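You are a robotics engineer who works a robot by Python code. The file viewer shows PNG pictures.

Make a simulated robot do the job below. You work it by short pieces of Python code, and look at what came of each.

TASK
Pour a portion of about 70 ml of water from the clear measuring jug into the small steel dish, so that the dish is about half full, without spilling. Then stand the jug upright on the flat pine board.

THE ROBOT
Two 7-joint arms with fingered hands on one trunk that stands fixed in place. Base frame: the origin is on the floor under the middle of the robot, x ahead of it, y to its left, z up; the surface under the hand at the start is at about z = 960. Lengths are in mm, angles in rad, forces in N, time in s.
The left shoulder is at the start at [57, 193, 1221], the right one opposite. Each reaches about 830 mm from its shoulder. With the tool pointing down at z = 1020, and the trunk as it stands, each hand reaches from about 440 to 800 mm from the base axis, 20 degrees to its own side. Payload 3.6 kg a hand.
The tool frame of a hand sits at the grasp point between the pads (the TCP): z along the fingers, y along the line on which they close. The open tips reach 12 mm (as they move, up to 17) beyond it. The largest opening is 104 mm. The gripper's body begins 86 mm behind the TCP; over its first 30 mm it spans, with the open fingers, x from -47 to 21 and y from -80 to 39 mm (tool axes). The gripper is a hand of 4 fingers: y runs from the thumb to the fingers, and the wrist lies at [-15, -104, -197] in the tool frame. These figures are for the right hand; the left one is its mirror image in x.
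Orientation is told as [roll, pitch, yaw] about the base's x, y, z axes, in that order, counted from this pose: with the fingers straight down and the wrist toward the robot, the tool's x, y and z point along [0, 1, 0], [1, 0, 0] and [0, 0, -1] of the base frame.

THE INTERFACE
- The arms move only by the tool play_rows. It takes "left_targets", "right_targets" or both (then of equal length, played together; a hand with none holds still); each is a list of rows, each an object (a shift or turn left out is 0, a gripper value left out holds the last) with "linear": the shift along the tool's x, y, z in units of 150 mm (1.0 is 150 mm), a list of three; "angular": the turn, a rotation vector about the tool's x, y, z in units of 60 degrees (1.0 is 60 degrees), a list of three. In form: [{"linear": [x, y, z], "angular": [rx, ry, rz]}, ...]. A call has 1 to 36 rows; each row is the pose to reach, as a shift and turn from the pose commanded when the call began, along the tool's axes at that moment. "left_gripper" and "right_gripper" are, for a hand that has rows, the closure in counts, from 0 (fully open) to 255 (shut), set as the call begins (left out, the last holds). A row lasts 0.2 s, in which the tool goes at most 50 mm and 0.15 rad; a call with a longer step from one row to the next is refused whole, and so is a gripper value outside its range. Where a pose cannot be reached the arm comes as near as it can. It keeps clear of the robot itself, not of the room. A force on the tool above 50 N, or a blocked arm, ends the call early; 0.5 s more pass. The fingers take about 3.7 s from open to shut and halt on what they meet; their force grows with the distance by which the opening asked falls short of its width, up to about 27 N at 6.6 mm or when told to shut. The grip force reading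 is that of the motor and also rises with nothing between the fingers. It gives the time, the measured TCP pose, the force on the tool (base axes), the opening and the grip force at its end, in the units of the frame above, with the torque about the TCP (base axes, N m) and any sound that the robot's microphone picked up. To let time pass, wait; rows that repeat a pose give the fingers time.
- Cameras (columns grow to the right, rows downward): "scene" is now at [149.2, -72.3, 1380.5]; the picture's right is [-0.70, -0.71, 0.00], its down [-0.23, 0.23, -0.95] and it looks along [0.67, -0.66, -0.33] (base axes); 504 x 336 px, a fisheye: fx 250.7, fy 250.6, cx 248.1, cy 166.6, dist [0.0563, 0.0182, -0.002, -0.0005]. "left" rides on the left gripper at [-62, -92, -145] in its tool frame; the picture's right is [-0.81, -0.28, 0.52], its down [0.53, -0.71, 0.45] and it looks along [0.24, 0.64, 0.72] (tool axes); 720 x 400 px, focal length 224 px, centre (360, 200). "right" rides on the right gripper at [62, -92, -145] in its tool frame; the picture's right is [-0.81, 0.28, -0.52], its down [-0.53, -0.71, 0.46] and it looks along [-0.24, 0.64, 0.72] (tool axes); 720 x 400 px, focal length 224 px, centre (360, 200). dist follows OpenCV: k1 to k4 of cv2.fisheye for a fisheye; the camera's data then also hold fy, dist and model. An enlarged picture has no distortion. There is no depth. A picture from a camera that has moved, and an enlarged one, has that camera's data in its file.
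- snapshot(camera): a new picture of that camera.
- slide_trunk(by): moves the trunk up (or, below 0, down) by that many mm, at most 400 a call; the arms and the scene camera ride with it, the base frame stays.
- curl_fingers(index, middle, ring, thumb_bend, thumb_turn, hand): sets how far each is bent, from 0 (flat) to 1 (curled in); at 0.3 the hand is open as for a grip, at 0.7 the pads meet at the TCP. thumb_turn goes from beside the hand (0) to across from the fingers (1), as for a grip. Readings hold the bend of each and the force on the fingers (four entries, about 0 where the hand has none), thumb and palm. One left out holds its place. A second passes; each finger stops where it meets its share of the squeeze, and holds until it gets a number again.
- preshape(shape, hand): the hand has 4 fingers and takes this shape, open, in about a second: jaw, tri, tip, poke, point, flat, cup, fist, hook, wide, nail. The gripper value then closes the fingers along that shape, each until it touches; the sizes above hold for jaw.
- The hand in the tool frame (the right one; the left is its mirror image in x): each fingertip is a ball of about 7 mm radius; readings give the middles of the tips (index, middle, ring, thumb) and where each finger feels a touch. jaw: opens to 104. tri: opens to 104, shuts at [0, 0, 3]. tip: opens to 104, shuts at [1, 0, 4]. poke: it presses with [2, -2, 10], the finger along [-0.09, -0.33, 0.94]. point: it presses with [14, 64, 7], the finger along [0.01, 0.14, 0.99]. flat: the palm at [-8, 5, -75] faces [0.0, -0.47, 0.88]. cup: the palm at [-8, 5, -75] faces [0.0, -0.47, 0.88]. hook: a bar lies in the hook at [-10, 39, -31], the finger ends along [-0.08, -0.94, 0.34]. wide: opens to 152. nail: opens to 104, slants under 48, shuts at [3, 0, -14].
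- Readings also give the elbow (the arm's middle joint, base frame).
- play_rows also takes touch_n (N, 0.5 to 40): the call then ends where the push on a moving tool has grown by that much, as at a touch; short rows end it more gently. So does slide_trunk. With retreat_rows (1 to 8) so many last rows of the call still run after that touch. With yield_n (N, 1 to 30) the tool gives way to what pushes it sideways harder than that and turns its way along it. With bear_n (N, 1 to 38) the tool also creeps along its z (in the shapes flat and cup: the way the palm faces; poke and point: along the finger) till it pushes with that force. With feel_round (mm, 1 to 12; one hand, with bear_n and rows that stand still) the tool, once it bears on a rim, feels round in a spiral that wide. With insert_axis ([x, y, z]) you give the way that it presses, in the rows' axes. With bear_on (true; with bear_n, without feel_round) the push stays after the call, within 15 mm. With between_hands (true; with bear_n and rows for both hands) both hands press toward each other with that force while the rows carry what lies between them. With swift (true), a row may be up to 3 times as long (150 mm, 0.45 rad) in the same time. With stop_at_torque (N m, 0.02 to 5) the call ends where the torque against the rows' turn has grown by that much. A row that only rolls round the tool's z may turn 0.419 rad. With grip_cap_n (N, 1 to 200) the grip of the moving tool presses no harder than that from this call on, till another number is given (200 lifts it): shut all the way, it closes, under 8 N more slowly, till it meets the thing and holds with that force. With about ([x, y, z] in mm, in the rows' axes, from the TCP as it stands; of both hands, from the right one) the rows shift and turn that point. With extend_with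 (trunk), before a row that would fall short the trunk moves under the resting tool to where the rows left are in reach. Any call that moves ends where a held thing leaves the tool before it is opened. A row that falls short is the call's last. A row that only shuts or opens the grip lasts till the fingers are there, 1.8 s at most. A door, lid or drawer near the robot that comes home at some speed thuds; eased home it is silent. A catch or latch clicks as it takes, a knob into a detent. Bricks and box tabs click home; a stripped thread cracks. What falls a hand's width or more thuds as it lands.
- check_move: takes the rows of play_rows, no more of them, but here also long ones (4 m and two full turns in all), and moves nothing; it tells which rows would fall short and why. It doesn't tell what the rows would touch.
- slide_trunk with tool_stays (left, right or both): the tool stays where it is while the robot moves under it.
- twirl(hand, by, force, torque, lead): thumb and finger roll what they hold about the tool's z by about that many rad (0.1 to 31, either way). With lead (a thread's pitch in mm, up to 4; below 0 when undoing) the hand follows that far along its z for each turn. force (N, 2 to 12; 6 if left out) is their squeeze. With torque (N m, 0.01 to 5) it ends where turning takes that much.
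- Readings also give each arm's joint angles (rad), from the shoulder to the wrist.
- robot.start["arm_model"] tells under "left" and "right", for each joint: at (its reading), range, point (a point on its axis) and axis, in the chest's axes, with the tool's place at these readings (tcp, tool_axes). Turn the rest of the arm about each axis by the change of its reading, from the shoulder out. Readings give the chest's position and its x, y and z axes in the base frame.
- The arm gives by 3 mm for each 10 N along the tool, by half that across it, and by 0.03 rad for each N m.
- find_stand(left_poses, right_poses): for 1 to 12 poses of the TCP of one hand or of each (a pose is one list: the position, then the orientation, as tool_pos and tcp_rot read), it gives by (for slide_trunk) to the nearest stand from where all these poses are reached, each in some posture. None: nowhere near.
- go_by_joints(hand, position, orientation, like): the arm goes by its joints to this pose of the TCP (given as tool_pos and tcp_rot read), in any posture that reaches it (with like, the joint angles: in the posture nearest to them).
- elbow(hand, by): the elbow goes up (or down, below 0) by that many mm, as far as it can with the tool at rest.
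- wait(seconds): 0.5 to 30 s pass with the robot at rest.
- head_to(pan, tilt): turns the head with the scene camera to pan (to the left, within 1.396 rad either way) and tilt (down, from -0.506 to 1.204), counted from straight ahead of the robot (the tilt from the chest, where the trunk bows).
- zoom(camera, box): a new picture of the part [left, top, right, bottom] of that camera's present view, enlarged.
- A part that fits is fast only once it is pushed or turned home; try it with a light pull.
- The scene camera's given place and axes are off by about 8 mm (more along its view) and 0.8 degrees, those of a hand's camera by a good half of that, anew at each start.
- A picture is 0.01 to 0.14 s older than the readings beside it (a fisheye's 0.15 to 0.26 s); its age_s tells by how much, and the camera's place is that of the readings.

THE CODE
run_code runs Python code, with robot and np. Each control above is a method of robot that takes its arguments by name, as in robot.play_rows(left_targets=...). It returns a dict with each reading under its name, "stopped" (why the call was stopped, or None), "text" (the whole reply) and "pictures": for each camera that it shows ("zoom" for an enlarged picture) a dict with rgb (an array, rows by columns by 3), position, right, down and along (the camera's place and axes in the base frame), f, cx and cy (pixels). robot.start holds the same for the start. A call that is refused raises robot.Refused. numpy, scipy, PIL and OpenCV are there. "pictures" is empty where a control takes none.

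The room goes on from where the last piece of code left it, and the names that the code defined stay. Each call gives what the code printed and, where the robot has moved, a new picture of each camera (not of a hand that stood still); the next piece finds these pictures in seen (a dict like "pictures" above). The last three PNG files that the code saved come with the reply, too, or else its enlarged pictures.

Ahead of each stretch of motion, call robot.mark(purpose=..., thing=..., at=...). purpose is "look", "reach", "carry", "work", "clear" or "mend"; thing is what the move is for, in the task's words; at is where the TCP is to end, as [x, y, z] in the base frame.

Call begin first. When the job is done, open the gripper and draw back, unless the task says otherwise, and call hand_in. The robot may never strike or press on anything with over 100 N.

Request:
begin()

```text
The code runs in /workdir/runs/start0.
time: 0.0
left_tool_pos: [457.9, -45.0, 1287.7]
left_tcp_rot: [-0.003, -0.001, 0.002]
left_force: [0.7, 0.9, -0.1]
left_torque: [-0.01, 0.02, 0.0]
left_finger_gap: 103.5
left_grip_force: 0.1
left_shape: jaw
left_bend: [0.3, 0.3, 0.3, 0.3, 0.97]
left_finger forces: [0.1, 0.0, 0.0, 0.1, 0.1, 0.0]
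left_fingertips: [[-6.1, 58.2, 3.2], [10.6, 59.4, 4.7], [28.1, 60.3, 0.7], [0.0, -59.3, 2.1]]
left_joint angles: [2.693, 0.265, -1.559, 1.627, -1.501, 1.597, -1.777]
left_elbow: [291.1, 246.8, 1421.4]
right_tool_pos: [285.9, -307.9, 1268.6]
right_tcp_rot: [-0.002, 0.0, 0.001]
right_force: [0.1, -0.3, -0.4]
right_torque: [-0.01, -0.01, 0.03]
right_finger_gap: 103.5
right_grip_force: 0.1
right_shape: jaw
right_bend: [0.3, 0.3, 0.3, 0.3, 0.97]
right_finger forces: [0.0, 0.0, 0.1, 0.1, 0.1, 0.0]
right_fingertips: [[6.3, 58.6, 3.9], [-11.1, 58.4, 4.0], [-27.9, 59.5, 0.0], [-0.3, -59.1, 2.5]]
right_joint angles: [1.054, 1.71, 0.384, 2.285, -1.204, 1.763, -2.365]
right_elbow: [47.1, -501.0, 1279.4]
trunk travel left (down, up): [-450.0, 86.0]
chest position: [39.8, 1.0, 1228.5]
chest axes: [[0.9193, 0.0, -0.3936], [0.0, 1.0, 0.0], [0.3936, 0.0, 0.9193]]
head pan, tilt: [-0.777, 0.332]
at 0 s; pictures: scene, right, left
```

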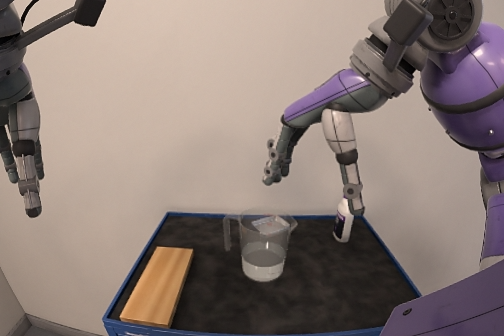

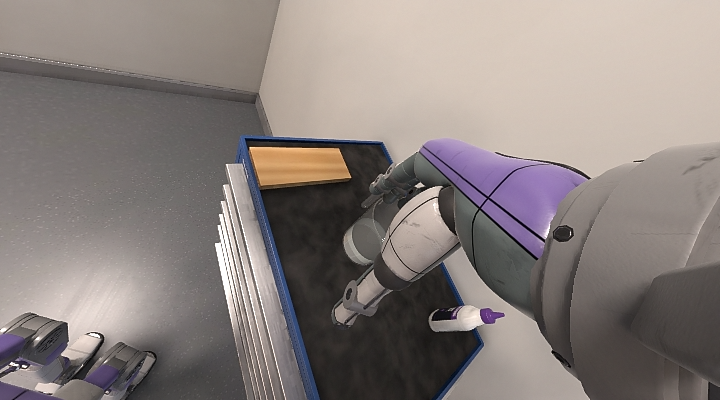

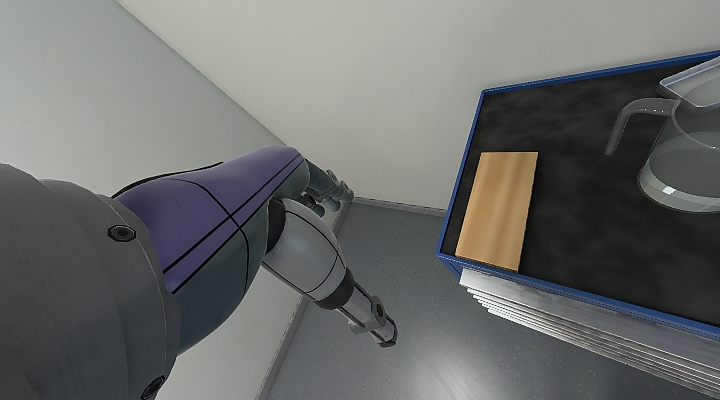

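```python
import json
from PIL import Image
S=robot.start
for k,v in S.items():
    if k not in('pictures','text'): print(k,v)
for k,p in S['pictures'].items():
    print(k,{a:b for a,b in p.items() if a!='rgb'},p['rgb'].shape)
z1=robot.zoom(camera='scene',box=[200,190,330,290])['pictures']['zoom']
z2=robot.zoom(camera='left',box=[560,40,720,230])['pictures']['zoom']
z3=robot.zoom(camera='scene',box=[90,180,420,336])['pictures']['zoom']
for z in (z1,z2,z3): print({a:b for a,b in z.items() if a!='rgb'},z['rgb'].shape)
```

```text
stopped None
time 0.0
left_tool_pos [457.9, -45.0, 1287.7]
left_tcp_rot [-0.003, -0.001, 0.002]
left_force [0.7, 0.9, -0.1]
left_torque [-0.01, 0.02, 0.0]
left_finger_gap 103.5
left_grip_force 0.1
left_shape jaw
left_bend [0.3, 0.3, 0.3, 0.3, 0.97]
left_finger forces [0.1, 0.0, 0.0, 0.1, 0.1, 0.0]
left_fingertips [[-6.1, 58.2, 3.2], [10.6, 59.4, 4.7], [28.1, 60.3, 0.7], [0.0, -59.3, 2.1]]
left_joint angles [2.693, 0.265, -1.559, 1.627, -1.501, 1.597, -1.777]
left_elbow [291.1, 246.8, 1421.4]
right_tool_pos [285.9, -307.9, 1268.6]
right_tcp_rot [-0.002, 0.0, 0.001]
right_force [0.1, -0.3, -0.4]
right_torque [-0.01, -0.01, 0.03]
right_finger_gap 103.5
right_grip_force 0.1
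right_shape jaw
right_bend [0.3, 0.3, 0.3, 0.3, 0.97]
right_finger forces [0.0, 0.0, 0.1, 0.1, 0.1, 0.0]
right_fingertips [[6.3, 58.6, 3.9], [-11.1, 58.4, 4.0], [-27.9, 59.5, 0.0], [-0.3, -59.1, 2.5]]
right_joint angles [1.054, 1.71, 0.384, 2.285, -1.204, 1.763, -2.365]
right_elbow [47.1, -501.0, 1279.4]
trunk travel left (down, up) [-450.0, 86.0]
chest position [39.8, 1.0, 1228.5]
chest axes [[0.9193, 0.0, -0.3936], [0.0, 1.0, 0.0], [0.3936, 0.0, 0.9193]]
head pan, tilt [-0.777, 0.332]
arm_model {'left': {'at': [2.69252, 0.26459, -1.55875, 1.62682, -1.50029, 1.5975, -1.77675], 'range': [[-1.15192, 2.96706], [-0.40143, 2.56563], [-2.56563, 2.56563], [0.03491, 2.51327], [-2.86234, 2.86234], [-2.00713, 2.00713], [-3.00197, 3.00197]], 'point': [[20.0, 124.6, 0.0], [20.0, 192.6, 0.0], [59.2, 217.1, 81.4], [153.7, 246.1, 278.3], [173.4, 162.0, 321.7], [188.9, -29.6, 359.2], [236.6, -29.6, 331.9]], 'axis': [[0.0, -1.0, 0.0], [-0.9008, 0.0, 0.4342], [-0.4191, -0.2616, -0.8695], [0.9021, -0.0116, -0.4313], [-0.0792, 0.9782, -0.1918], [0.4867, 0.2059, 0.849], [-0.8676, 0.0, 0.4973]], 'slides': [False, False, False, False, False, False, False], 'tcp': [362.6, -44.7, 219.0], 'tool_axes': [[-0.0007, 1.0, -0.0013], [0.9193, 0.0011, 0.3936], [0.3936, -0.0009, -0.9193]]}, 'right': {'at': [1.05366, 1.7113, 0.38432, 2.28411, -1.20515, 1.76366, -2.36527], 'range': [[-1.15192, 2.96706], [-0.40143, 2.56563], [-2.56563, 2.56563], [0.03491, 2.51327], [-2.86234, 2.86234], [-2.00713, 2.00713], [-3.00197, 3.00197]], 'point': [[20.0, -124.6, 0.0], [20.0, -192.6, 0.0], [8.6, -285.3, 6.5], [-14.0, -500.0, 50.4], [2.7, -457.5, 135.6], [38.3, -322.8, 273.3], [86.1, -322.8, 245.9]], 'axis': [[0.0, -1.0, 0.0], [-0.4944, 0.0, -0.8693], [-0.1217, -0.9902, 0.0692], [-0.9833, 0.1298, 0.1279], [0.1822, 0.6876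, 0.7029], [-0.3485, 0.7136, -0.6077], [0.8675, 0.0, -0.4974]], 'slides': [False, False, False, False, False, False, False], 'tcp': [212.0, -307.8, 133.0], 'tool_axes': [[0.0001, 1.0, 0.0001], [0.9193, -0.0001, 0.3935], [0.3935, 0.0001, -0.9193]]}}
scene {'position': array([ 149.2,  -72.3, 1380.5]), 'right': array([-0.7012, -0.713 ,  0.    ]), 'down': array([-0.2327,  0.2288, -0.9453]), 'along': array([ 0.674 , -0.6628, -0.3263]), 'f': 250.7, 'cx': 248.1, 'cy': 166.6, 'fy': 250.6, 'dist': array([ 0.0563,  0.0182, -0.002 , -0.0005]), 'model': 'fisheye', 'age_s': 0.233} (336, 504, 3)
right {'position': array([ 195.9, -244.9, 1412.3]), 'right': array([ 0.2753, -0.8104,  0.5173]), 'down': array([-0.7131, -0.533 , -0.4554]), 'along': array([ 0.6447, -0.2435, -0.7246]), 'f': 224.0, 'cx': 360.0, 'cy': 200.0, 'age_s': 0.048} (400, 720, 3)
left {'position': array([ 366.8, -106.6, 1431. ]), 'right': array([-0.2741, -0.8111, -0.5169]), 'down': array([-0.7135,  0.5318, -0.4561]), 'along': array([ 0.6448,  0.2438, -0.7244]), 'f': 224.0, 'cx': 360.0, 'cy': 200.0, 'age_s': 0.051} (400, 720, 3)
{'position': array([ 149.2,  -72.3, 1380.5]), 'right': array([-0.7012, -0.713 ,  0.    ]), 'down': array([-0.2327,  0.2288, -0.9453]), 'along': array([ 0.674 , -0.6628, -0.3263]), 'f': 886.1, 'cx': 183.7, 'cy': -31.1, 'age_s': 0.233} (504, 504, 3)
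{'position': array([ 366.8, -106.6, 1431. ]), 'right': array([-0.2741, -0.8111, -0.5169]), 'down': array([-0.7135,  0.5318, -0.4561]), 'along': array([ 0.6448,  0.2438, -0.7244]), 'f': 471.6, 'cx': -37.9, 'cy': 336.8, 'age_s': 0.051} (400, 720, 3)
{'position': array([ 149.2,  -72.3, 1380.5]), 'right': array([-0.7012, -0.713 ,  0.    ]), 'down': array([-0.2327,  0.2288, -0.9453]), 'along': array([ 0.674 , -0.6628, -0.3263]), 'f': 289.9, 'cx': 238.0, 'cy': 113.0, 'age_s': 0.233} (504, 504, 3)
at 0 s; pictures: 002_zoom.png, 003_zoom.png, 004_zoom.png
```

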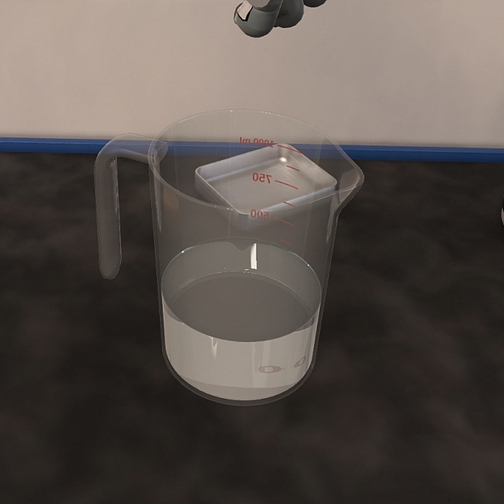

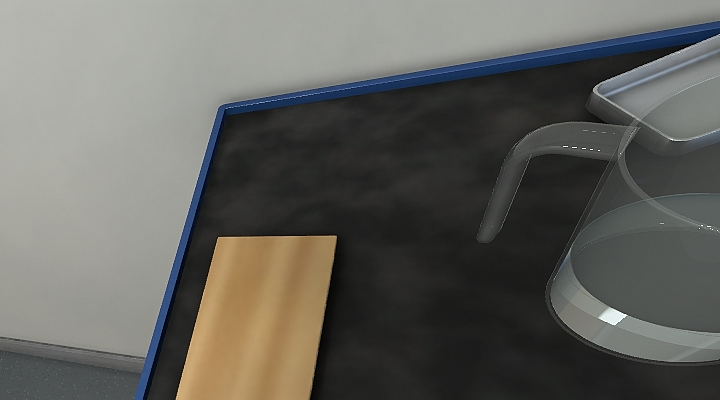

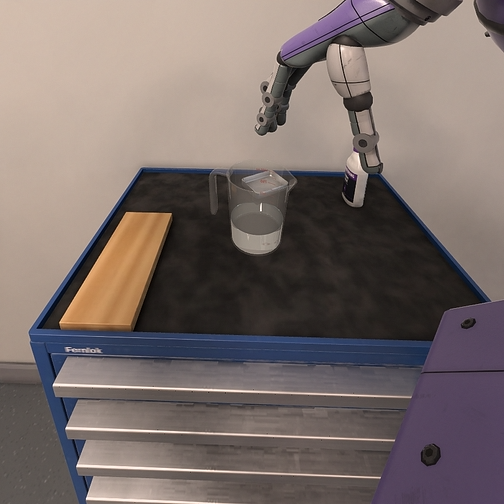

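```python
import cv2
from scipy.spatial.transform import Rotation as Rot
from scipy.optimize import least_squares
np.set_printoptions(precision=3,suppress=True,linewidth=160)
def ray(p,u,v):
    if p.get('model')=='fisheye':
        K=np.array([[p['f'],0,p['cx']],[0,p['fy'],p['cy']],[0,0,1]])
        x,y=cv2.fisheye.undistortPoints(np.array([[[u,v]]],float),K,np.array(p['dist'],float))[0,0]
    else:
        x=(u-p['cx'])/p['f'];y=(v-p['cy'])/p['f']
    d=x*np.array(p['right'])+y*np.array(p['down'])+np.array(p['along'])
    return np.array(p['position'],float),d/np.linalg.norm(d)
def onz(p,u,v,z):
    o,d=ray(p,u,v);return o+d*(z-o[2])/d[2]
def proj(p,X):
    X=np.atleast_2d(X)-np.array(p['position'])
    x=X@np.array(p['right']);y=X@np.array(p['down']);z=X@np.array(p['along'])
    if p.get('model')=='fisheye':
        r=np.hypot(x,y);t=np.arctan2(r,z);k=p['dist']
        td=t*(1+k[0]*t**2+k[1]*t**4+k[2]*t**6+k[3]*t**8)
        return np.c_[p['cx']+p['f']*td*x/r,p['cy']+p['fy']*td*y/r]
    return np.c_[p['cx']+p['f']*x/z,p['cy']+p['f']*y/z]
def tri(*obs):
    A=np.zeros((3,3));b=np.zeros(3);rs=[ray(*o) for o in obs]
    for o,d in rs:
        M=np.eye(3)-np.outer(d,d);A+=M;b+=M@o
    X=np.linalg.solve(A,b)
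    return X,[round(float(np.linalg.norm(np.cross(X-o,d))),1) for o,d in rs]
P0=S['pictures']
# board corners
print(tri((z3,125,212),(P0['left'],481,152),(P0['right'],339,148)))
print(tri((z3,172,213),(P0['left'],538,152),(P0['right'],351,177)))
print(tri((z3,60,323),(P0['left'],455,255),(P0['right'],249,147)))
print(tri((z3,132,324),(P0['left'],518,270),(P0['right'],260,186)))
print('cart',tri((z3,141,168),(P0['left'],483,90),(P0['right'],383,142)))
print('cart',tri((z3,29,331),(P0['left'],437,253),(P0['right'],240,136)))
print('cart',tri((z3,381,173),(P0['right'],484,343)))
za=robot.zoom(camera='scene',box=[218,200,304,286])['pictures']['zoom']
zb=robot.zoom(camera='right',box=[320,160,470,280])['pictures']['zoom']
zc=robot.zoom(camera='left',box=[600,50,720,160])['pictures']['zoom']
```

```text
(array([ 704.633, -268.96 ,  968.744]), [3.1, 6.4, 9.4])
(array([ 627.742, -338.525,  972.585]), [4.9, 5.2, 9.7])
(array([524.149, -97.978, 977.952]), [2.6, 7.0, 9.5])
(array([ 455.835, -169.136,  975.088]), [3.1, 5.0, 7.7])
cart (array([ 887.978, -395.248,  953.826]), [4.9, 6.8, 10.3])
cart (array([545.353, -66.716, 971.273]), [3.6, 4.8, 6.8])
cart (array([ 423.036, -971.765,  897.237]), [13.4, 13.4])
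at 0 s; pictures: 005_zoom.png, 006_zoom.png, 007_zoom.png
```

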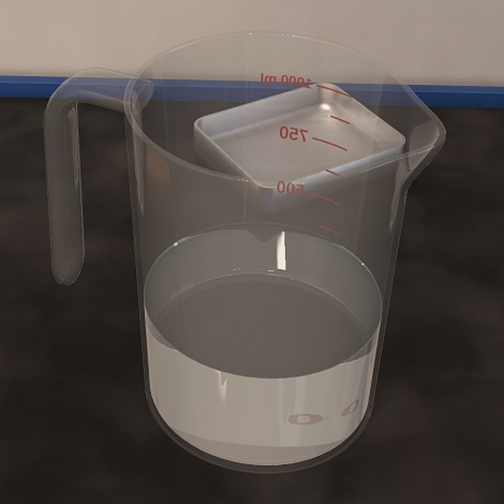

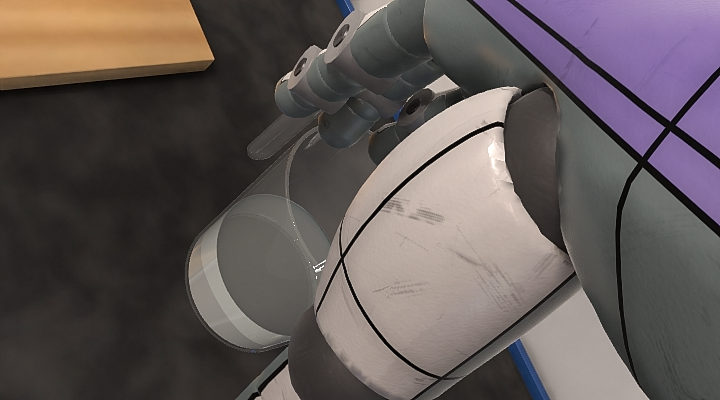

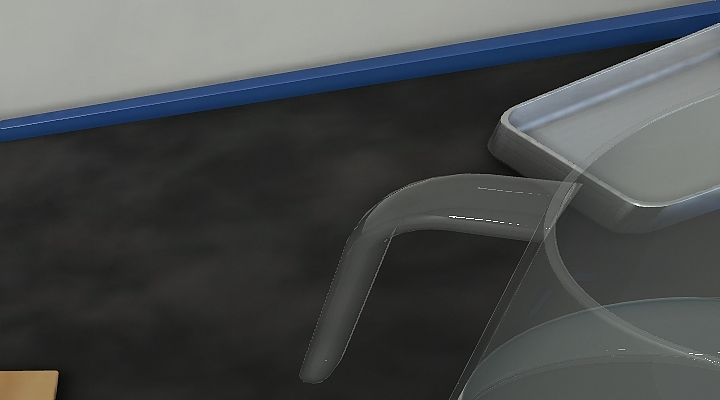

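```python
zs=robot.zoom(camera='scene',box=[95,200,215,336])['pictures']['zoom']
zl=robot.zoom(camera='left',box=[420,75,570,285])['pictures']['zoom']
zr=robot.zoom(camera='right',box=[225,120,400,215])['pictures']['zoom']
```

```text
at 0 s; pictures: 008_zoom.png, 009_zoom.png, 010_zoom.png
```

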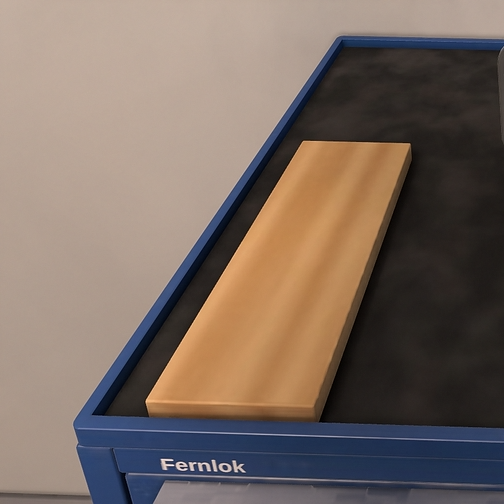

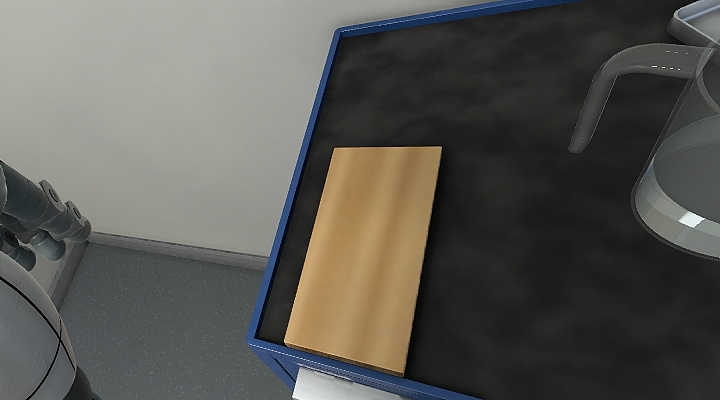

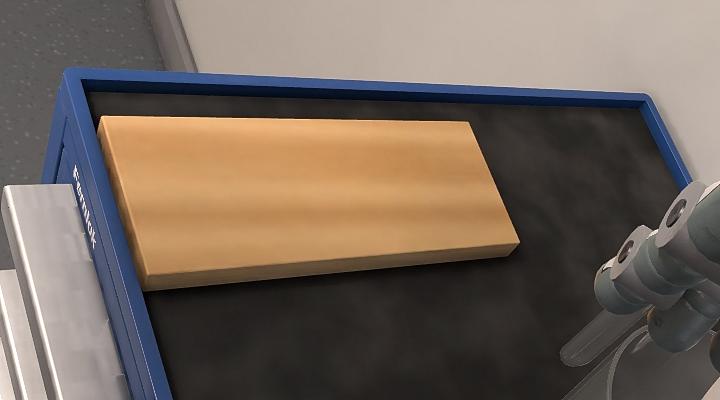

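```python
zs2=robot.zoom(camera='scene',box=[250,140,380,260])['pictures']['zoom']
zr2=robot.zoom(camera='right',box=[400,285,530,375])['pictures']['zoom']
zs3=robot.zoom(camera='scene',box=[0,130,90,230])['pictures']['zoom']
```

```text
at 0 s; pictures: 011_zoom.png, 012_zoom.png, 013_zoom.png
```

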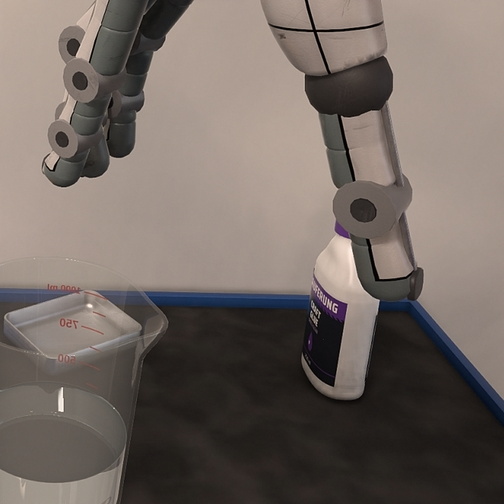

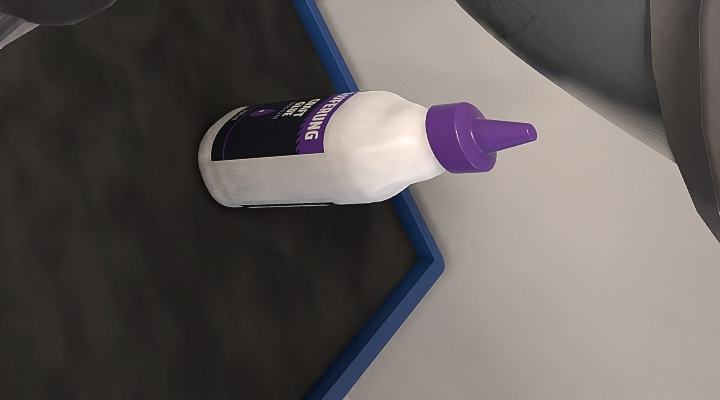

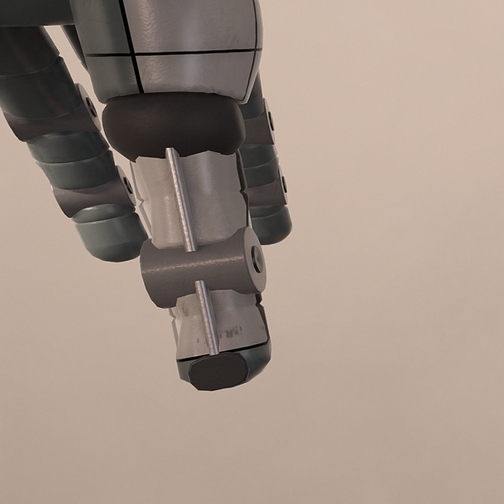

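```python
R0=np.array([[0,1,0],[1,0,0],[0,0,-1.]]).T
def Rtool(rpy): return Rot.from_euler('xyz',rpy).as_matrix()@R0
def rpy_of(R): return Rot.from_matrix(R@R0.T).as_euler('xyz')
def corr(p,c):
    # c: shift (cam axes) and rotation (cam axes)
    C=np.c_[p['right'],p['down'],p['along']]
    q=dict(p);q['position']=np.array(p['position'])+C@c[:3]
    C2=C@Rot.from_rotvec(c[3:]).as_matrix()
    q['right'],q['down'],q['along']=C2.T
    return q
def tips(r,h):
    return np.array(r[h+'_tool_pos'])+np.array(r[h+'_fingertips'])@Rtool(r[h+'_tcp_rot']).T
tr=tips(S,'right');tl=tips(S,'left')
print(proj(zs2,tr));print(proj(zs3,tl));print(proj(zr,tr));print(proj(zl,tl))
obs={ 'b1':[('s',zs,303,141),('l',zl,334,147.5),('r',zr,469.5,122)],
 'b2':[('s',zs,411,143),('l',zl,441.5,146.5),('r',zr,519.5,242)],
 'b3':[('s',zs,146,401),('l',zl,284,341),('r',zr,101.5,116)],
 'b4':[('s',zs,315,405),('l',zl,404.5,371.5),('r',zr,147,276)],
 'c1':[('s',zs,343,40),('l',zl,340,31.5),('r',zr,643,100)],
 'c2':[('s',zs,92,415),('l',zl,255,337),('r',zr,80,79)],
 'c3':[('s',zs2,409,300),('r',zr2,434,262)],
}
names=list(obs)
X0=np.array([tri(*[o[1:] for o in obs[n]])[0] for n in names])
known=[('s',zs2,61,169,tr[0]),('s',zs2,122,143,tr[2]),('s',zs3,112,230,tl[2])]
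def res(x):
    c={'s':x[:6],'l':x[6:12],'r':x[12:18]};X=x[18:].reshape(-1,3);r=[]
    for n,Xi in zip(names,X):
        for k,p,u,v in obs[n]:
            r+=list((proj(corr(p,c[k]),Xi)[0]-[u,v])/(1.0 if n!='c3' else 2))
    r+=list(c['s'][:3]/[5,5,8])+list(c['s'][3:]/0.009)
    for k in 'lr': r+=list(c[k][:3]/[3,3,4])+list(c[k][3:]/0.005)
    r+=list((X[:4,2]-X[:4,2].mean())/0.3)+list((X[4:,2]-X[4:,2].mean())/0.3)
    r+=list((X[0]-X[1]-X[2]+X[3])[:2]/0.4)
    u=lambda a:a/np.linalg.norm(a)
    r+=[u(X[0]-X[1])@u(X[0]-X[2])/0.003,u(X[4]-X[5])@u(X[4]-X[6])/0.002]
    return np.array(r)
sol=least_squares(res,np.r_[np.zeros(18),X0.ravel()],x_scale='jac')
print(sol.cost,sol.x[:18].reshape(3,6));X=sol.x[18:].reshape(-1,3);print(X)
print(np.linalg.norm(X[0]-X[1]),np.linalg.norm(X[0]-X[2]),np.linalg.norm(X[4]-X[5]),np.linalg.norm(X[4]-X[6]))
CC={'s':sol.x[:6],'l':sol.x[6:12],'r':sol.x[12:18]}
print(proj(corr(zs2,CC['s']),tr));print(proj(corr(zs3,CC['s']),tl));print(proj(corr(zr,CC['r']),tr));print(proj(corr(zl,CC['l']),tl))
print(sol.fun[:40])
```

```text
[[ 64.081 151.502]
 [ 94.045 140.414]
 [118.973 119.971]
 [391.132 246.717]]
[[262.633 223.537]
 [195.521 239.402]
 [112.355 241.904]
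 [230.69  351.856]]
[[599.9   297.333]
 [657.588 337.412]
 [722.969 363.53 ]
 [452.522 844.556]]
[[ 82.457 217.979]
 [ 57.88  235.353]
 [ 26.852 248.529]
 [153.21  469.362]]
13.602871700236324 [[ 2.61  -0.991  4.125  0.011 -0.013 -0.013]
 [ 0.875 -3.698  1.119  0.004  0.004  0.004]
 [-4.166  0.34  -3.393 -0.001 -0.007 -0.002]]
[[ 689.67  -265.293  982.784]
 [ 620.575 -334.974  982.729]
 [ 522.076  -99.512  982.798]
 [ 452.818 -169.316  982.767]
 [ 851.177 -381.268  974.214]
 [ 542.516  -75.23   974.143]
 [ 391.421 -844.713  974.154]]
98.12995252820131 235.73497553498177 434.6617807249825 652.8066435084314
[[ 68.422 165.276]
 [ 99.194 154.317]
 [124.917 133.819]
 [400.88  268.247]]
[[261.933 225.154]
 [194.396 240.313]
 [111.1   241.894]
 [217.787 356.014]]
[[623.631 295.456]
 [680.134 335.084]
 [744.503 360.992]
 [487.388 828.532]]
[[ 78.724 227.204]
 [ 54.117 244.574]
 [ 22.95  257.892]
 [150.173 484.718]]
[ 0.078 -0.3    0.474 -0.406 -1.495 -0.408 -0.135 -0.139  0.297 -0.748  0.449  0.614  0.225 -0.044  0.368 -0.398 -0.481  0.169 -0.001  0.448 -0.64   0.111
  0.551 -0.406 -1.36   0.338  0.458  1.025  1.056  0.566  0.355 -0.24  -0.594  0.197 -0.252 -0.092  0.588 -0.234  0.035 -0.372]
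at 0 s; pictures: none, as the robot has not moved
```

```python
known=[('s',zs2,62,169,tr[0],5),('s',zs2,122,142,tr[2],5),('s',zs3,112,232,tl[2],8),('r',zr,620,290,tr[0],5),('l',zl,77,229,tl[0],3),('l',zl,51,246,tl[1],3),('r',zr,674,328,tr[1],5)]
def res2(x):
    r=list(res(x[:-1]));zt=x[-1]
    c={'s':x[:6],'l':x[6:12],'r':x[12:18]};X=x[18:-1].reshape(-1,3)
    for k,p,u,v,Xi,s in known: r+=list((proj(corr(p,c[k]),Xi)[0]-[u,v])/s)
    r+=list((proj(corr(zr,c['r']),[*X[1,:2],zt])[0]-[509,256])/1.5)
    r+=list((proj(corr(zs,c['s']),[*X[1,:2],zt])[0]-[411,160])/1.5)
    r+=[(zt-960)/4]
    return np.array(r)
sol=least_squares(res2,np.r_[sol.x[:39],960],x_scale='jac')
print(sol.cost,sol.x[:18].reshape(3,6));X=sol.x[18:-1].reshape(-1,3);print(X,sol.x[-1]);print(sol.fun[-19:])
LM=dict(zip(names,X));ZT=sol.x[-1]
CC={'s':sol.x[:6],'l':sol.x[6:12],'r':sol.x[12:18]}
cs=lambda p:corr(p,CC['s']);cl=lambda p:corr(p,CC['l']);cr=lambda p:corr(p,CC['r'])
print('handle end',tri((cs(za),66,274),(cl(zc),316,371),(cr(zb),258,150)))
print('dish L',tri((cs(za),196,122),(cl(zc),502,117)))
print('dish near',tri((cs(za),266,186),(cl(zc),642,206)))
print('handle top',tri((cs(za),139,77),(cl(zc),581,184)))
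for uv in [(196,122),(266,186),(405,140),(324,83)]: print(onz(cs(za),*uv,982))
print('bottle',onz(cs(zs2),335,385,ZT),onz(cr(zr2),225,160,ZT))
```

```text
17.14368141110631 [[ 3.917 -1.883  3.038  0.011 -0.012 -0.015]
 [ 1.841 -4.281  1.021  0.005  0.004  0.003]
 [-3.4    1.659 -3.793 -0.002 -0.006 -0.003]]
[[ 693.405 -268.055  978.949]
 [ 623.759 -338.431  978.904]
 [ 523.927 -100.682  978.97 ]
 [ 454.123 -171.175  978.966]
 [ 857.168 -385.334  970.064]
 [ 544.641  -76.163  970.018]
 [ 392.67  -854.904  970.047]] 961.3782739246399
[ 0.463 -0.289 -0.209 -1.159 -0.162  1.227 -0.267 -0.151 -0.003 -0.092  0.476  0.009  0.212  0.192 -0.896  0.048  0.547 -0.631  0.345]
handle end (array([ 549.385, -393.749,  995.701]), [1.3, 1.4, 2.6])
dish L (array([ 618.747, -544.534,  980.493]), [0.3, 0.3])
dish near (array([ 550.087, -528.769,  978.597]), [0.8, 0.8])
handle top (array([ 515.345, -409.263, 1105.042]), [1.5, 1.5])
[ 617.12  -543.231  982.   ]
[ 546.96  -526.052  982.   ]
[ 524.636 -615.902  982.   ]
[ 596.578 -631.029  982.   ]
bottle [ 384.778 -689.645  961.378] [ 388.323 -692.     961.378]
at 0 s; pictures: none, as the robot has not moved
```

```python
def show(p,name,s=2,g=1.0,pts=None,lines=None,crop=None,cl_=False):
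    im=p['rgb'].astype(np.uint8)
    if g!=1: im=(255*(im/255.)**g).astype(np.uint8)
    if cl_:
        lab=cv2.cvtColor(im,cv2.COLOR_RGB2LAB);lab[...,0]=cv2.createCLAHE(3,(4,4)).apply(lab[...,0]);im=cv2.cvtColor(lab,cv2.COLOR_LAB2RGB)
    im=cv2.resize(im,None,fx=s,fy=s,interpolation=cv2.INTER_CUBIC)
    cols=[(255,0,0),(0,255,0),(0,160,255),(255,255,0),(255,0,255)]
    for i,P in enumerate(pts or []):
        for u,v in proj(p,P):
            if abs(u)<3000 and abs(v)<3000: cv2.circle(im,(int(round((u+.5)*s-.5)),int(round((v+.5)*s-.5))),1 if len(np.atleast_2d(P))>8 else 3,cols[i%5],-1)
    if crop: im=im[int(crop[1]*s):int(crop[3]*s),int(crop[0]*s):int(crop[2]*s)]
    Image.fromarray(im).save(name)
show(za,'a.png',2,0.8,cl_=True);show(z2,'b.png',2,0.8,cl_=True);show(zb,'c.png',2,0.8,cl_=True)
```

```text
at 0 s; pictures: a.png, b.png, c.png
```

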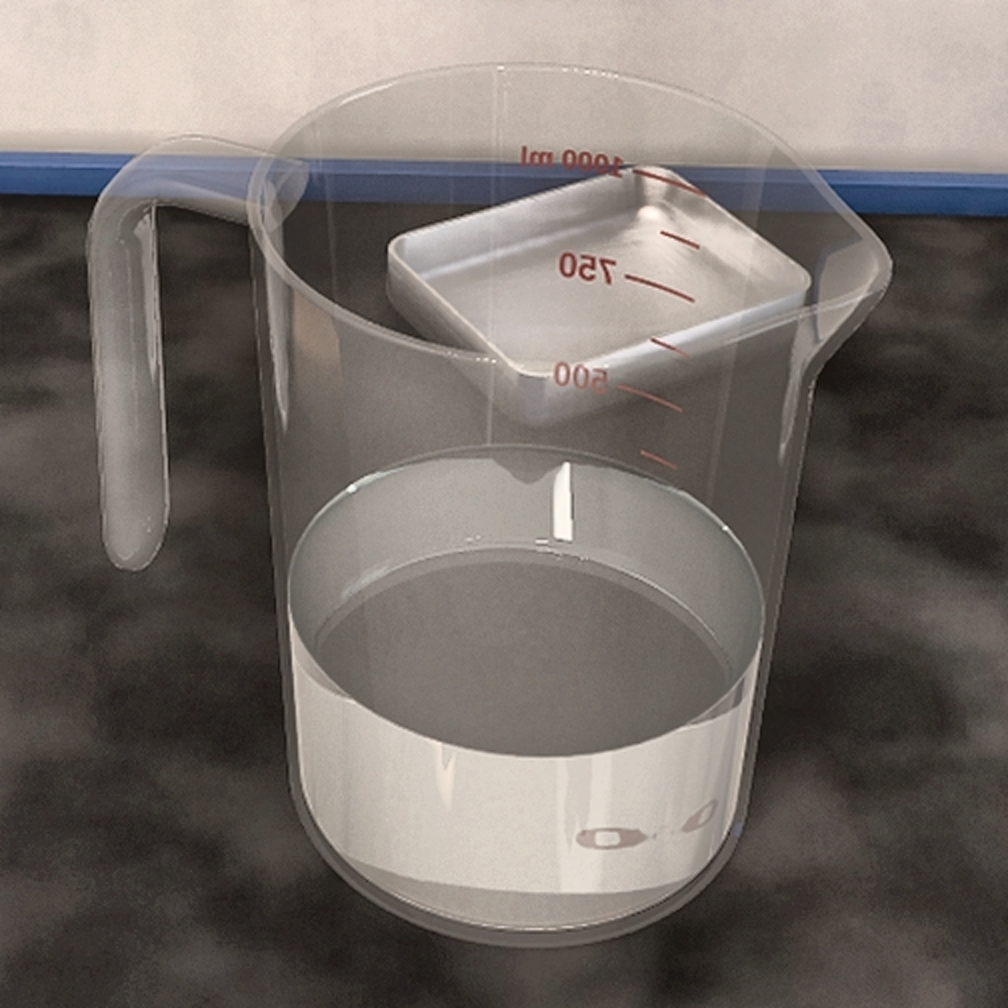

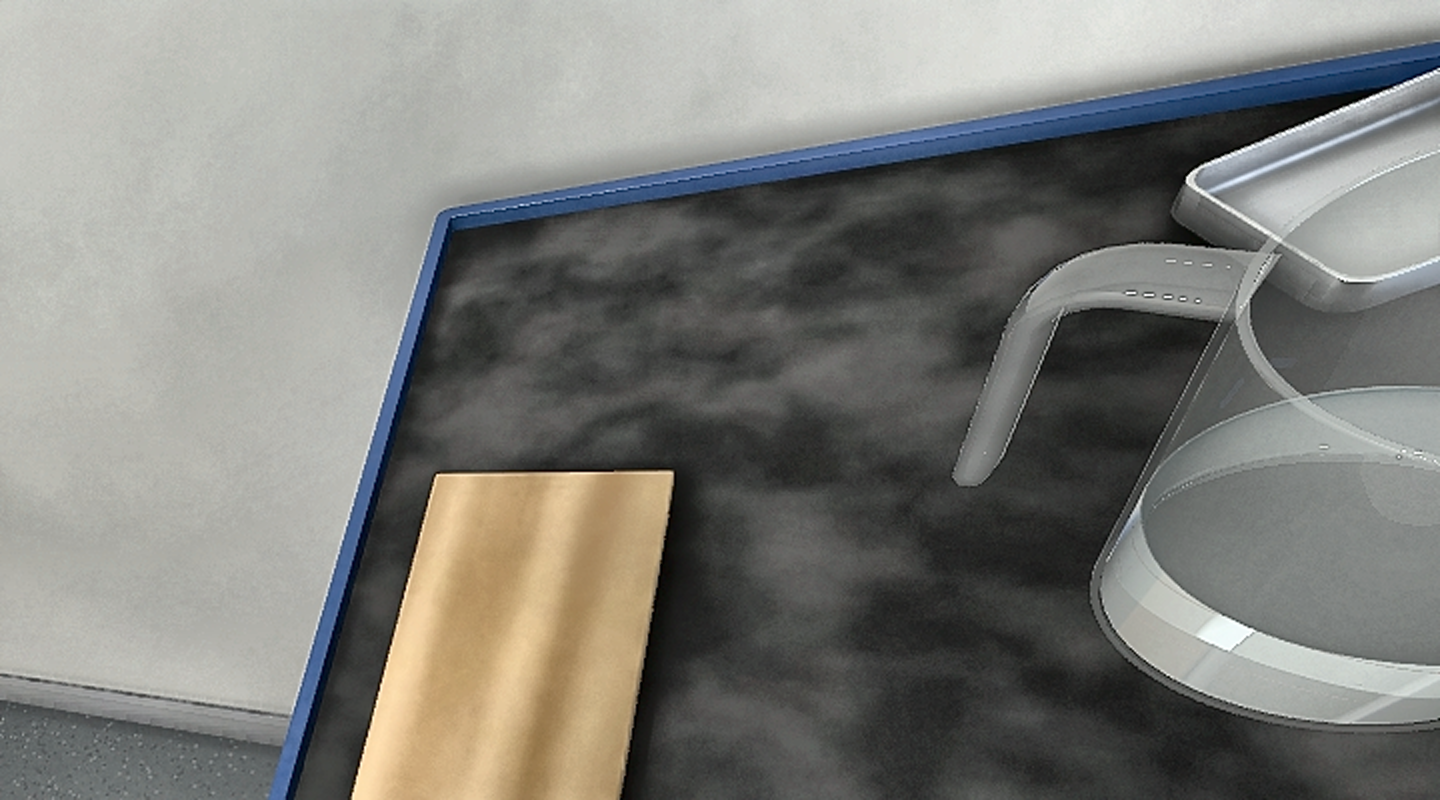

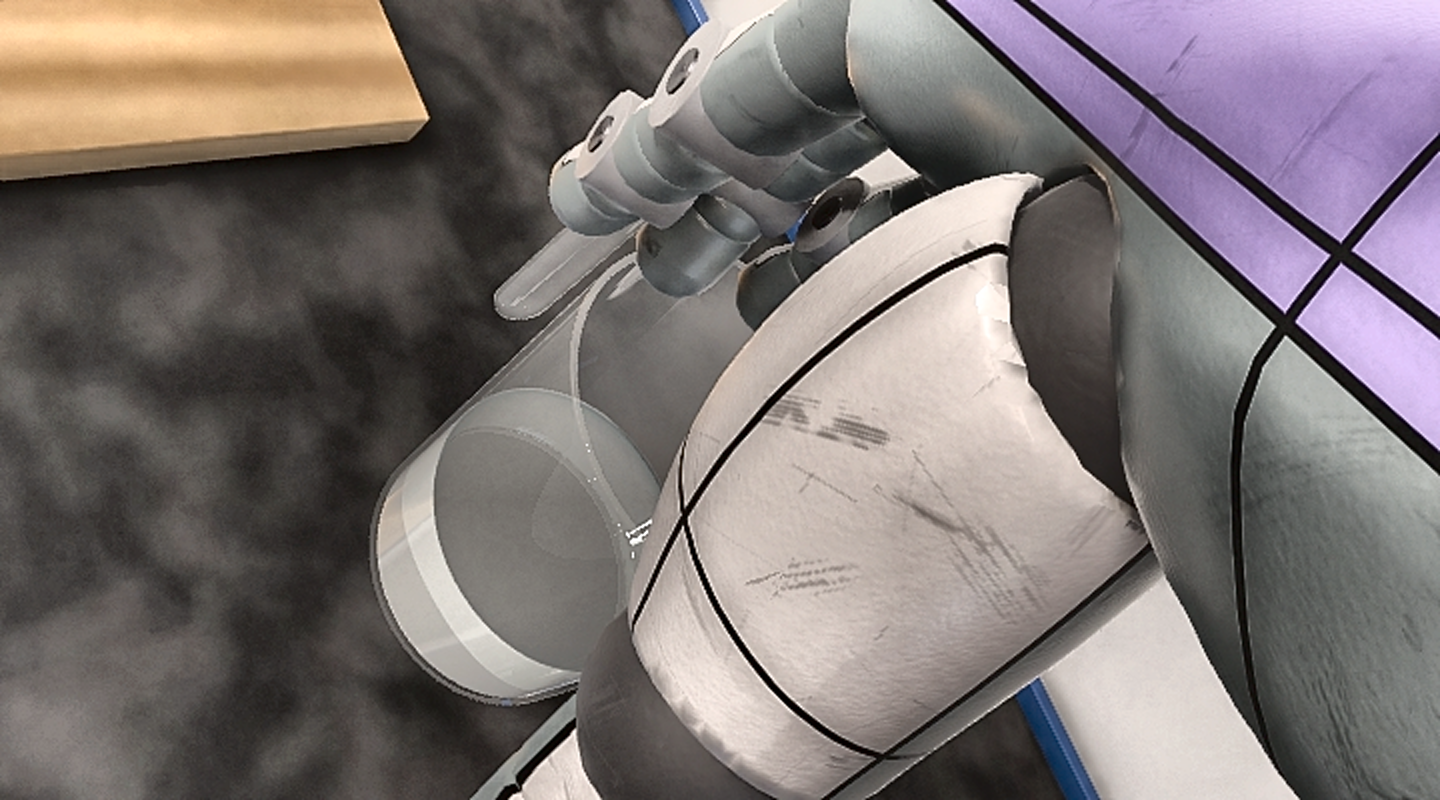

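```python
h=lambda L:[((u+.5)/2-.5,(v+.5)/2-.5) for u,v in L]
rim=[(cs(za),h([(248,205),(275,140),(340,96),(420,70),(500,63),(600,68),(700,98),(770,140),(270,270),(330,317),(410,348),(490,364),(600,366)])),
     (cl(z2),h([(1235,310),(1250,362),(1300,412),(1400,462),(1290,218),(1380,166)])),
     (cr(zb),h([(569,360),(580,302),(610,265),(578,440)]))]
bot=[(cs(za),h([(300,830),(350,895),(430,935),(520,947),(620,932),(700,888),(745,830)])),
     (cl(z2),h([(1090,595),(1110,643),(1180,693),(1280,724),(1380,733)])),
     (cr(zb),h([(370,550),(385,620),(440,682),(510,707)]))]
wat=[(cs(za),h([(288,595),(310,520),(400,460),(510,444),(620,460),(720,515),(764,610),(735,685),(650,740),(540,757),(430,740),(330,685)])),
     (cl(z2),h([(1141,510),(1170,575),(1250,630),(1350,660),(1420,666),(1200,435),(1300,396),(1400,386)])),
     (cr(zb),h([(434,490),(455,575),(510,645),(570,671),(470,405),(530,388),(600,412)]))]
def cres(x):
    cx,cy,rr,zr_,rb,rw,zw,zb_=x;r=[]
    for G,R_,z in((rim,rr,zr_),(bot,rb,zb_),(wat,rw,zw)):
        for p,L in G:
            for uv in L: r.append(np.linalg.norm(onz(p,*uv,z)[:2]-[cx,cy])-R_)
    return np.array(r)
s=least_squares(cres,[475,-440,55,1105,50,50,1000,961]);print(s.x,s.fun.std());print(s.fun)
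JC=s.x[:2].copy();JF=s.x.copy()
for uv in h([(891,265),(888,250),(880,235),(885,285),(860,303),(800,318),(700,348),(840,200),(800,165)]):
    q=onz(cs(za),*uv,s.x[3]);d=q[:2]-JC;print(q,np.hypot(*d),np.degrees(np.arctan2(d[1],d[0])))
d=np.array([549.4,-393.7])-JC;print(np.hypot(*d),np.degrees(np.arctan2(d[1],d[0])))
```

```text
[ 465.044 -433.211   59.501 1105.033   50.164   50.951 1011.268  962.978] 0.7286306879741112
[-0.748 -0.454 -0.038  1.059  0.608  1.185 -0.7   -2.079  0.47   0.611  0.19   0.004 -0.479 -0.632 -0.448  0.154  1.464 -0.1    0.151 -0.618  0.093 -0.168
  0.475  0.675  1.636  1.153 -0.058 -0.647 -0.458  0.907 -0.496 -0.181 -0.307 -0.296  0.193 -1.496 -0.432 -0.784  0.592 -0.471  0.034  0.067 -0.38   0.403
  0.961  0.248  0.359  0.536  0.401  0.531  0.782 -0.623 -0.853  0.483  1.257  0.599 -0.871  0.173 -0.09  -1.052 -1.878 -0.672 -0.268  0.366 -0.234  0.192]
[ 401.613 -466.122 1105.033] 71.46020952014777 -152.57782244772676
[ 405.278 -470.253 1105.033] 70.31429482492635 -148.21040548087987
[ 409.693 -473.733 1105.033] 68.59771812214207 -143.79275188526262
[ 398.149 -459.318 1105.033] 71.80860134832157 -158.68094848167223
[ 397.644 -450.593 1105.033] 69.60469100914911 -165.53898192447147
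[ 402.247 -438.035 1105.033] 62.98155308548706 -175.60794996345393
[ 408.671 -416.387 1105.033] 58.83016563557016 163.38231988337932
[ 423.31  -478.916 1105.033] 61.892161308706015 -132.40015165276054
[ 437.602 -484.356 1105.033] 58.04205423456435 -118.21612639345749
93.15098368651319 25.097824561619092
at 0 s; pictures: none, as the robot has not moved
```

```python
zh=robot.zoom(camera='scene',box=[250,50,420,225])['pictures']['zoom']
zh2=robot.zoom(camera='scene',box=[300,0,504,200])['pictures']['zoom']
Rr=Rtool(S['right_tcp_rot']);pr=np.array(S['right_tool_pos'])
th=np.linspace(0,2*np.pi,120)
circ=pr+np.c_[0*th+6,54*np.cos(th),54*np.sin(th)]@Rr.T
grid=pr+np.array([[6,y,z] for y in range(-100,101,20) for z in range(-200,21,20)])@Rr.T
show(cs(zh),'a.png',2,0.8,pts=[circ,grid,pr])
show(cs(zh2),'b.png',2,0.8,pts=[circ,grid,pr+Rr@[-15,-104,-197],pr+Rr@[62,-92,-145]])
```

```text
at 0 s; pictures: a.png, b.png
```

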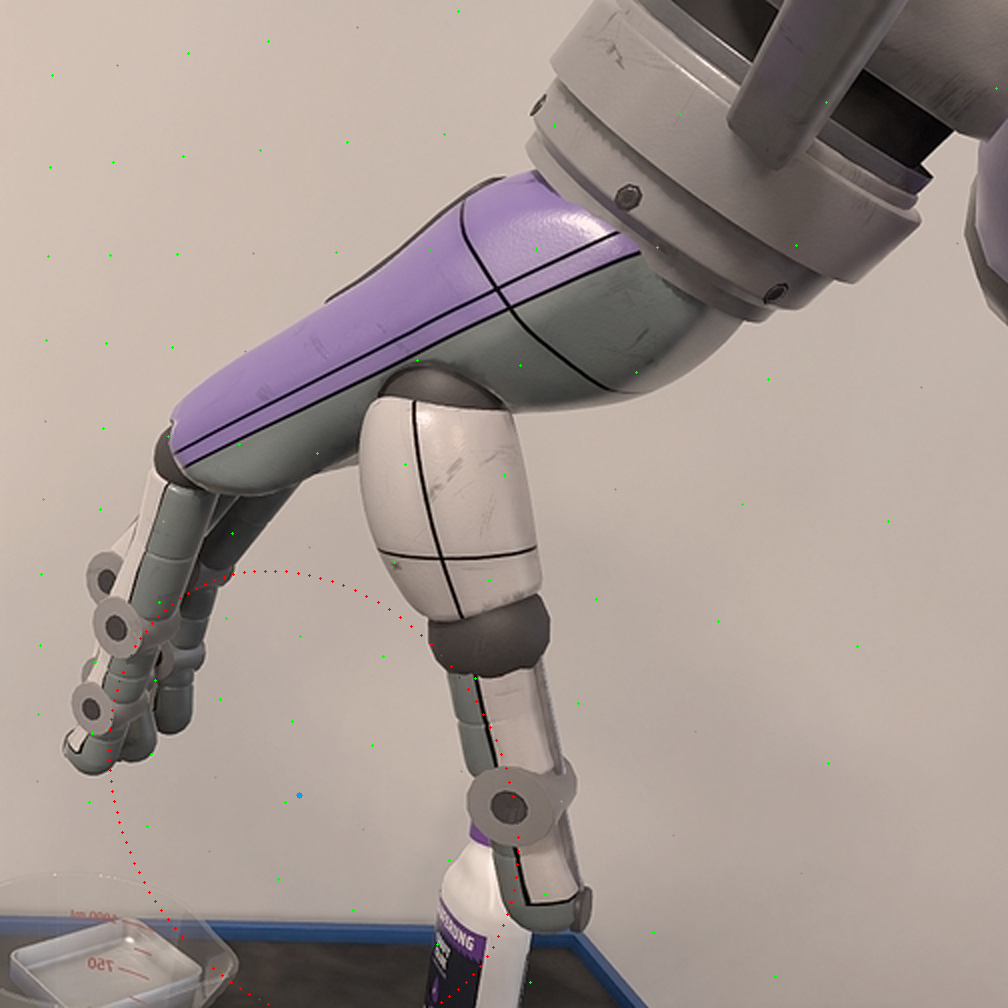

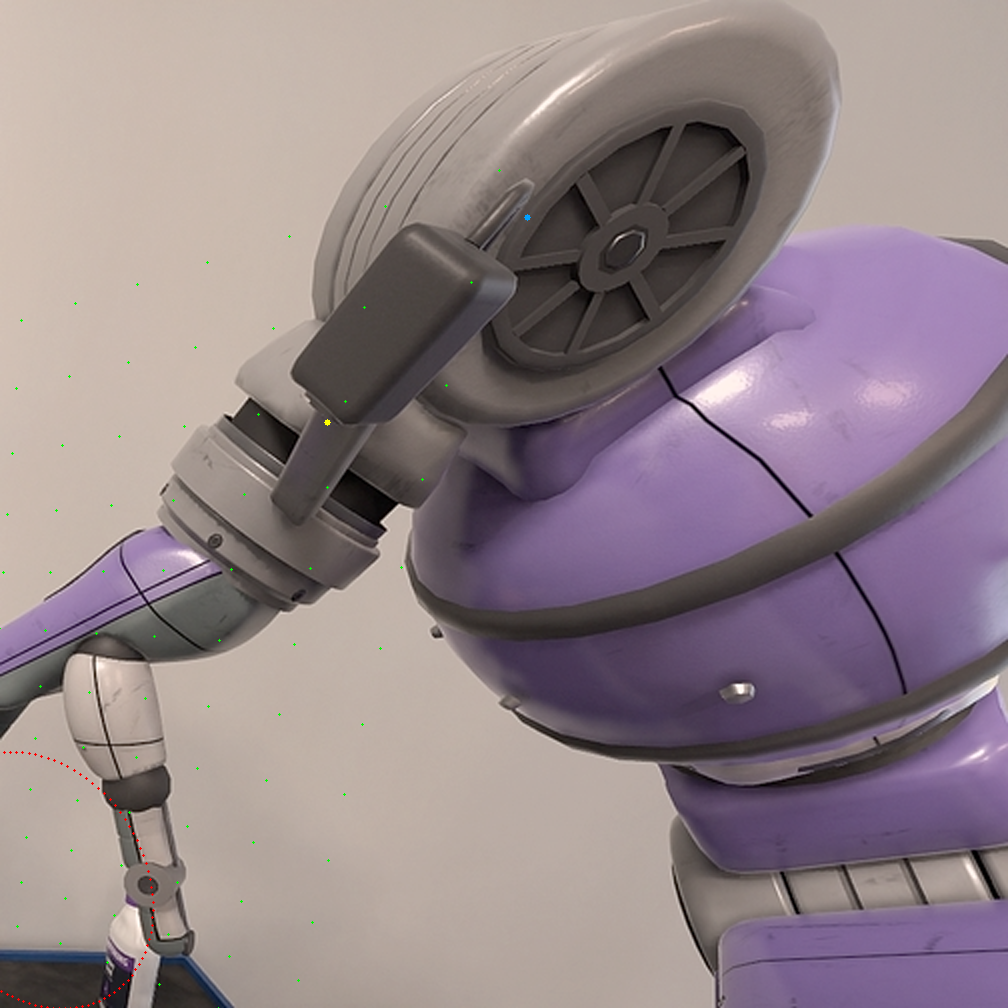

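```python
AM=S['arm_model']['right']
def fk(q,chest=None,full=False,AM=AM):
    cp,ca=chest or (np.array(S['chest position']),np.array(S['chest axes']).T)
    R=np.eye(3);t=np.zeros(3);pts=[];axs=[]
    for i in range(7):
        a=np.array(AM['axis'][i]);a=a/np.linalg.norm(a);p=np.array(AM['point'][i])
        pts.append(R@p+t);axs.append(R@a)
        Ri=Rot.from_rotvec(a*(q[i]-AM['at'][i])).as_matrix()
        t=R@(p-Ri@p)+t;R=R@Ri
    P=cp+ca@(R@np.array(AM['tcp'])+t);Rt=ca@R@np.array(AM['tool_axes']).T
    if full: return P,Rt,cp+np.array(pts)@ca.T,np.array(axs)@ca.T
    return P,Rt
q0=np.array(S['right_joint angles'])
P,Rt,pts,axs=fk(q0,full=True);print(P,Rt,pts,axs,(pts-P)@Rt,axs@Rt,sep='\n')
lo,hi=np.array(AM['range']).T
def ik(P,R,qs,w=0.5,chest=None):
    def f(q):
        p,r=fk(q,chest);return np.r_[p-P,200*Rot.from_matrix(r@R.T).as_rotvec(),w*(q-qs)]
    s=least_squares(f,np.clip(qs,lo+.02,hi-.02),bounds=(lo+.01,hi-.01));return s.x,np.linalg.norm(s.fun[:6])
def Rside(psi,pitch=0):
    psi=np.radians(psi);pitch=np.radians(pitch)
    z=np.array([np.cos(psi)*np.cos(pitch),np.sin(psi)*np.cos(pitch),-np.sin(pitch)]);y=np.array([np.sin(psi),-np.cos(psi),0]);return np.c_[np.cross(y,z),y,z]
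def toolplane(p,u,v,x):
    o,d=ray(p,u,v);o=Rr.T@(o-pr);d=Rr.T@d;return o+d*(x-o[0])/d[0]
for n,uv,x in [('mcp',(178,455),14),('pip',(116,628),18),('dip',(92,709),15),('tip',(92,750),6),('tcmc',(443,395),12),('tmcp',(490,635),6),('tip_',(509,806),12),('ttip',(545,900),0)]:
    print(n,toolplane(cs(zh),*h([uv])[0],x))
rng=np.random.default_rng(0)
for pitch in (0,15):
    Rg=Rside(-45,pitch);Pg=np.r_[JC,1050]
    print(pitch,rpy_of(Rg))
    for k in range(8):
        q,e=ik(Pg,Rg,q0 if k==0 else rng.uniform(lo,hi))
        if e<2: f=fk(q,full=True);print(k,q,'elbow',f[2][3],'wrist',f[2][5])
```

```text
[ 286.963 -306.299 1267.016]
[[-0.002  1.    -0.001]
 [ 1.     0.002  0.001]
 [ 0.001 -0.001 -1.   ]]
[[  58.186 -123.6   1220.628]
 [  58.186 -191.6   1220.628]
 [  50.334 -284.317 1230.992]
 [  46.997 -499.072 1280.016]
 [  95.839 -456.535 1351.776]
 [ 182.614 -321.765 1464.384]
 [ 215.753 -321.642 1420.368]]
[[ 0.    -1.     0.   ]
 [-0.796  0.    -0.605]
 [-0.084 -0.99   0.11 ]
 [-0.854  0.129  0.505]
 [ 0.443  0.688  0.575]
 [-0.561  0.713 -0.42 ]
 [ 0.601  0.002 -0.799]]
[[ 183.043 -228.419   46.767]
 [ 115.043 -228.543   46.669]
 [  22.355 -236.57    36.175]
 [-192.325 -240.323  -13.158]
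 [-149.775 -191.439  -84.88 ]
 [ -15.003 -104.476 -197.337]
 [ -15.001  -71.315 -153.337]]
[[-1.    -0.002 -0.001]
 [ 0.001 -0.796  0.605]
 [-0.99  -0.086 -0.112]
 [ 0.131 -0.854 -0.504]
 [ 0.688  0.444 -0.574]
 [ 0.713 -0.56   0.422]
 [ 0.     0.602  0.799]]
mcp [ 14.     30.491 -77.22 ]
pip [ 18.     43.086 -35.002]
dip [ 15.     52.433 -11.093]
tip [ 6.    59.809  4.676]
tcmc [ 12.    -29.034 -94.312]
tmcp [  6.    -41.763 -49.251]
tip_ [ 12.    -52.774 -18.385]
ttip [  0.    -58.164   4.315]
0 [ 1.571  0.    -2.356]
1 [ 0.675  0.611 -0.441  1.933  2.131  1.997 -0.318] elbow [ 153.643 -360.431  974.505] wrist [ 399.377 -219.801 1034.991]
15 [ 1.309  0.    -2.356]
4 [ 0.693  0.487 -0.266  2.018 -0.945 -1.997  2.489] elbow [ 164.506 -330.895  960.848] wrist [ 401.384 -221.815 1086.598]
6 [ 0.756 -0.391  0.413  2.017 -1.515 -1.095  2.182] elbow [183.948 -83.335 954.815] wrist [ 401.385 -221.814 1086.591]
at 0 s; pictures: none, as the robot has not moved
```

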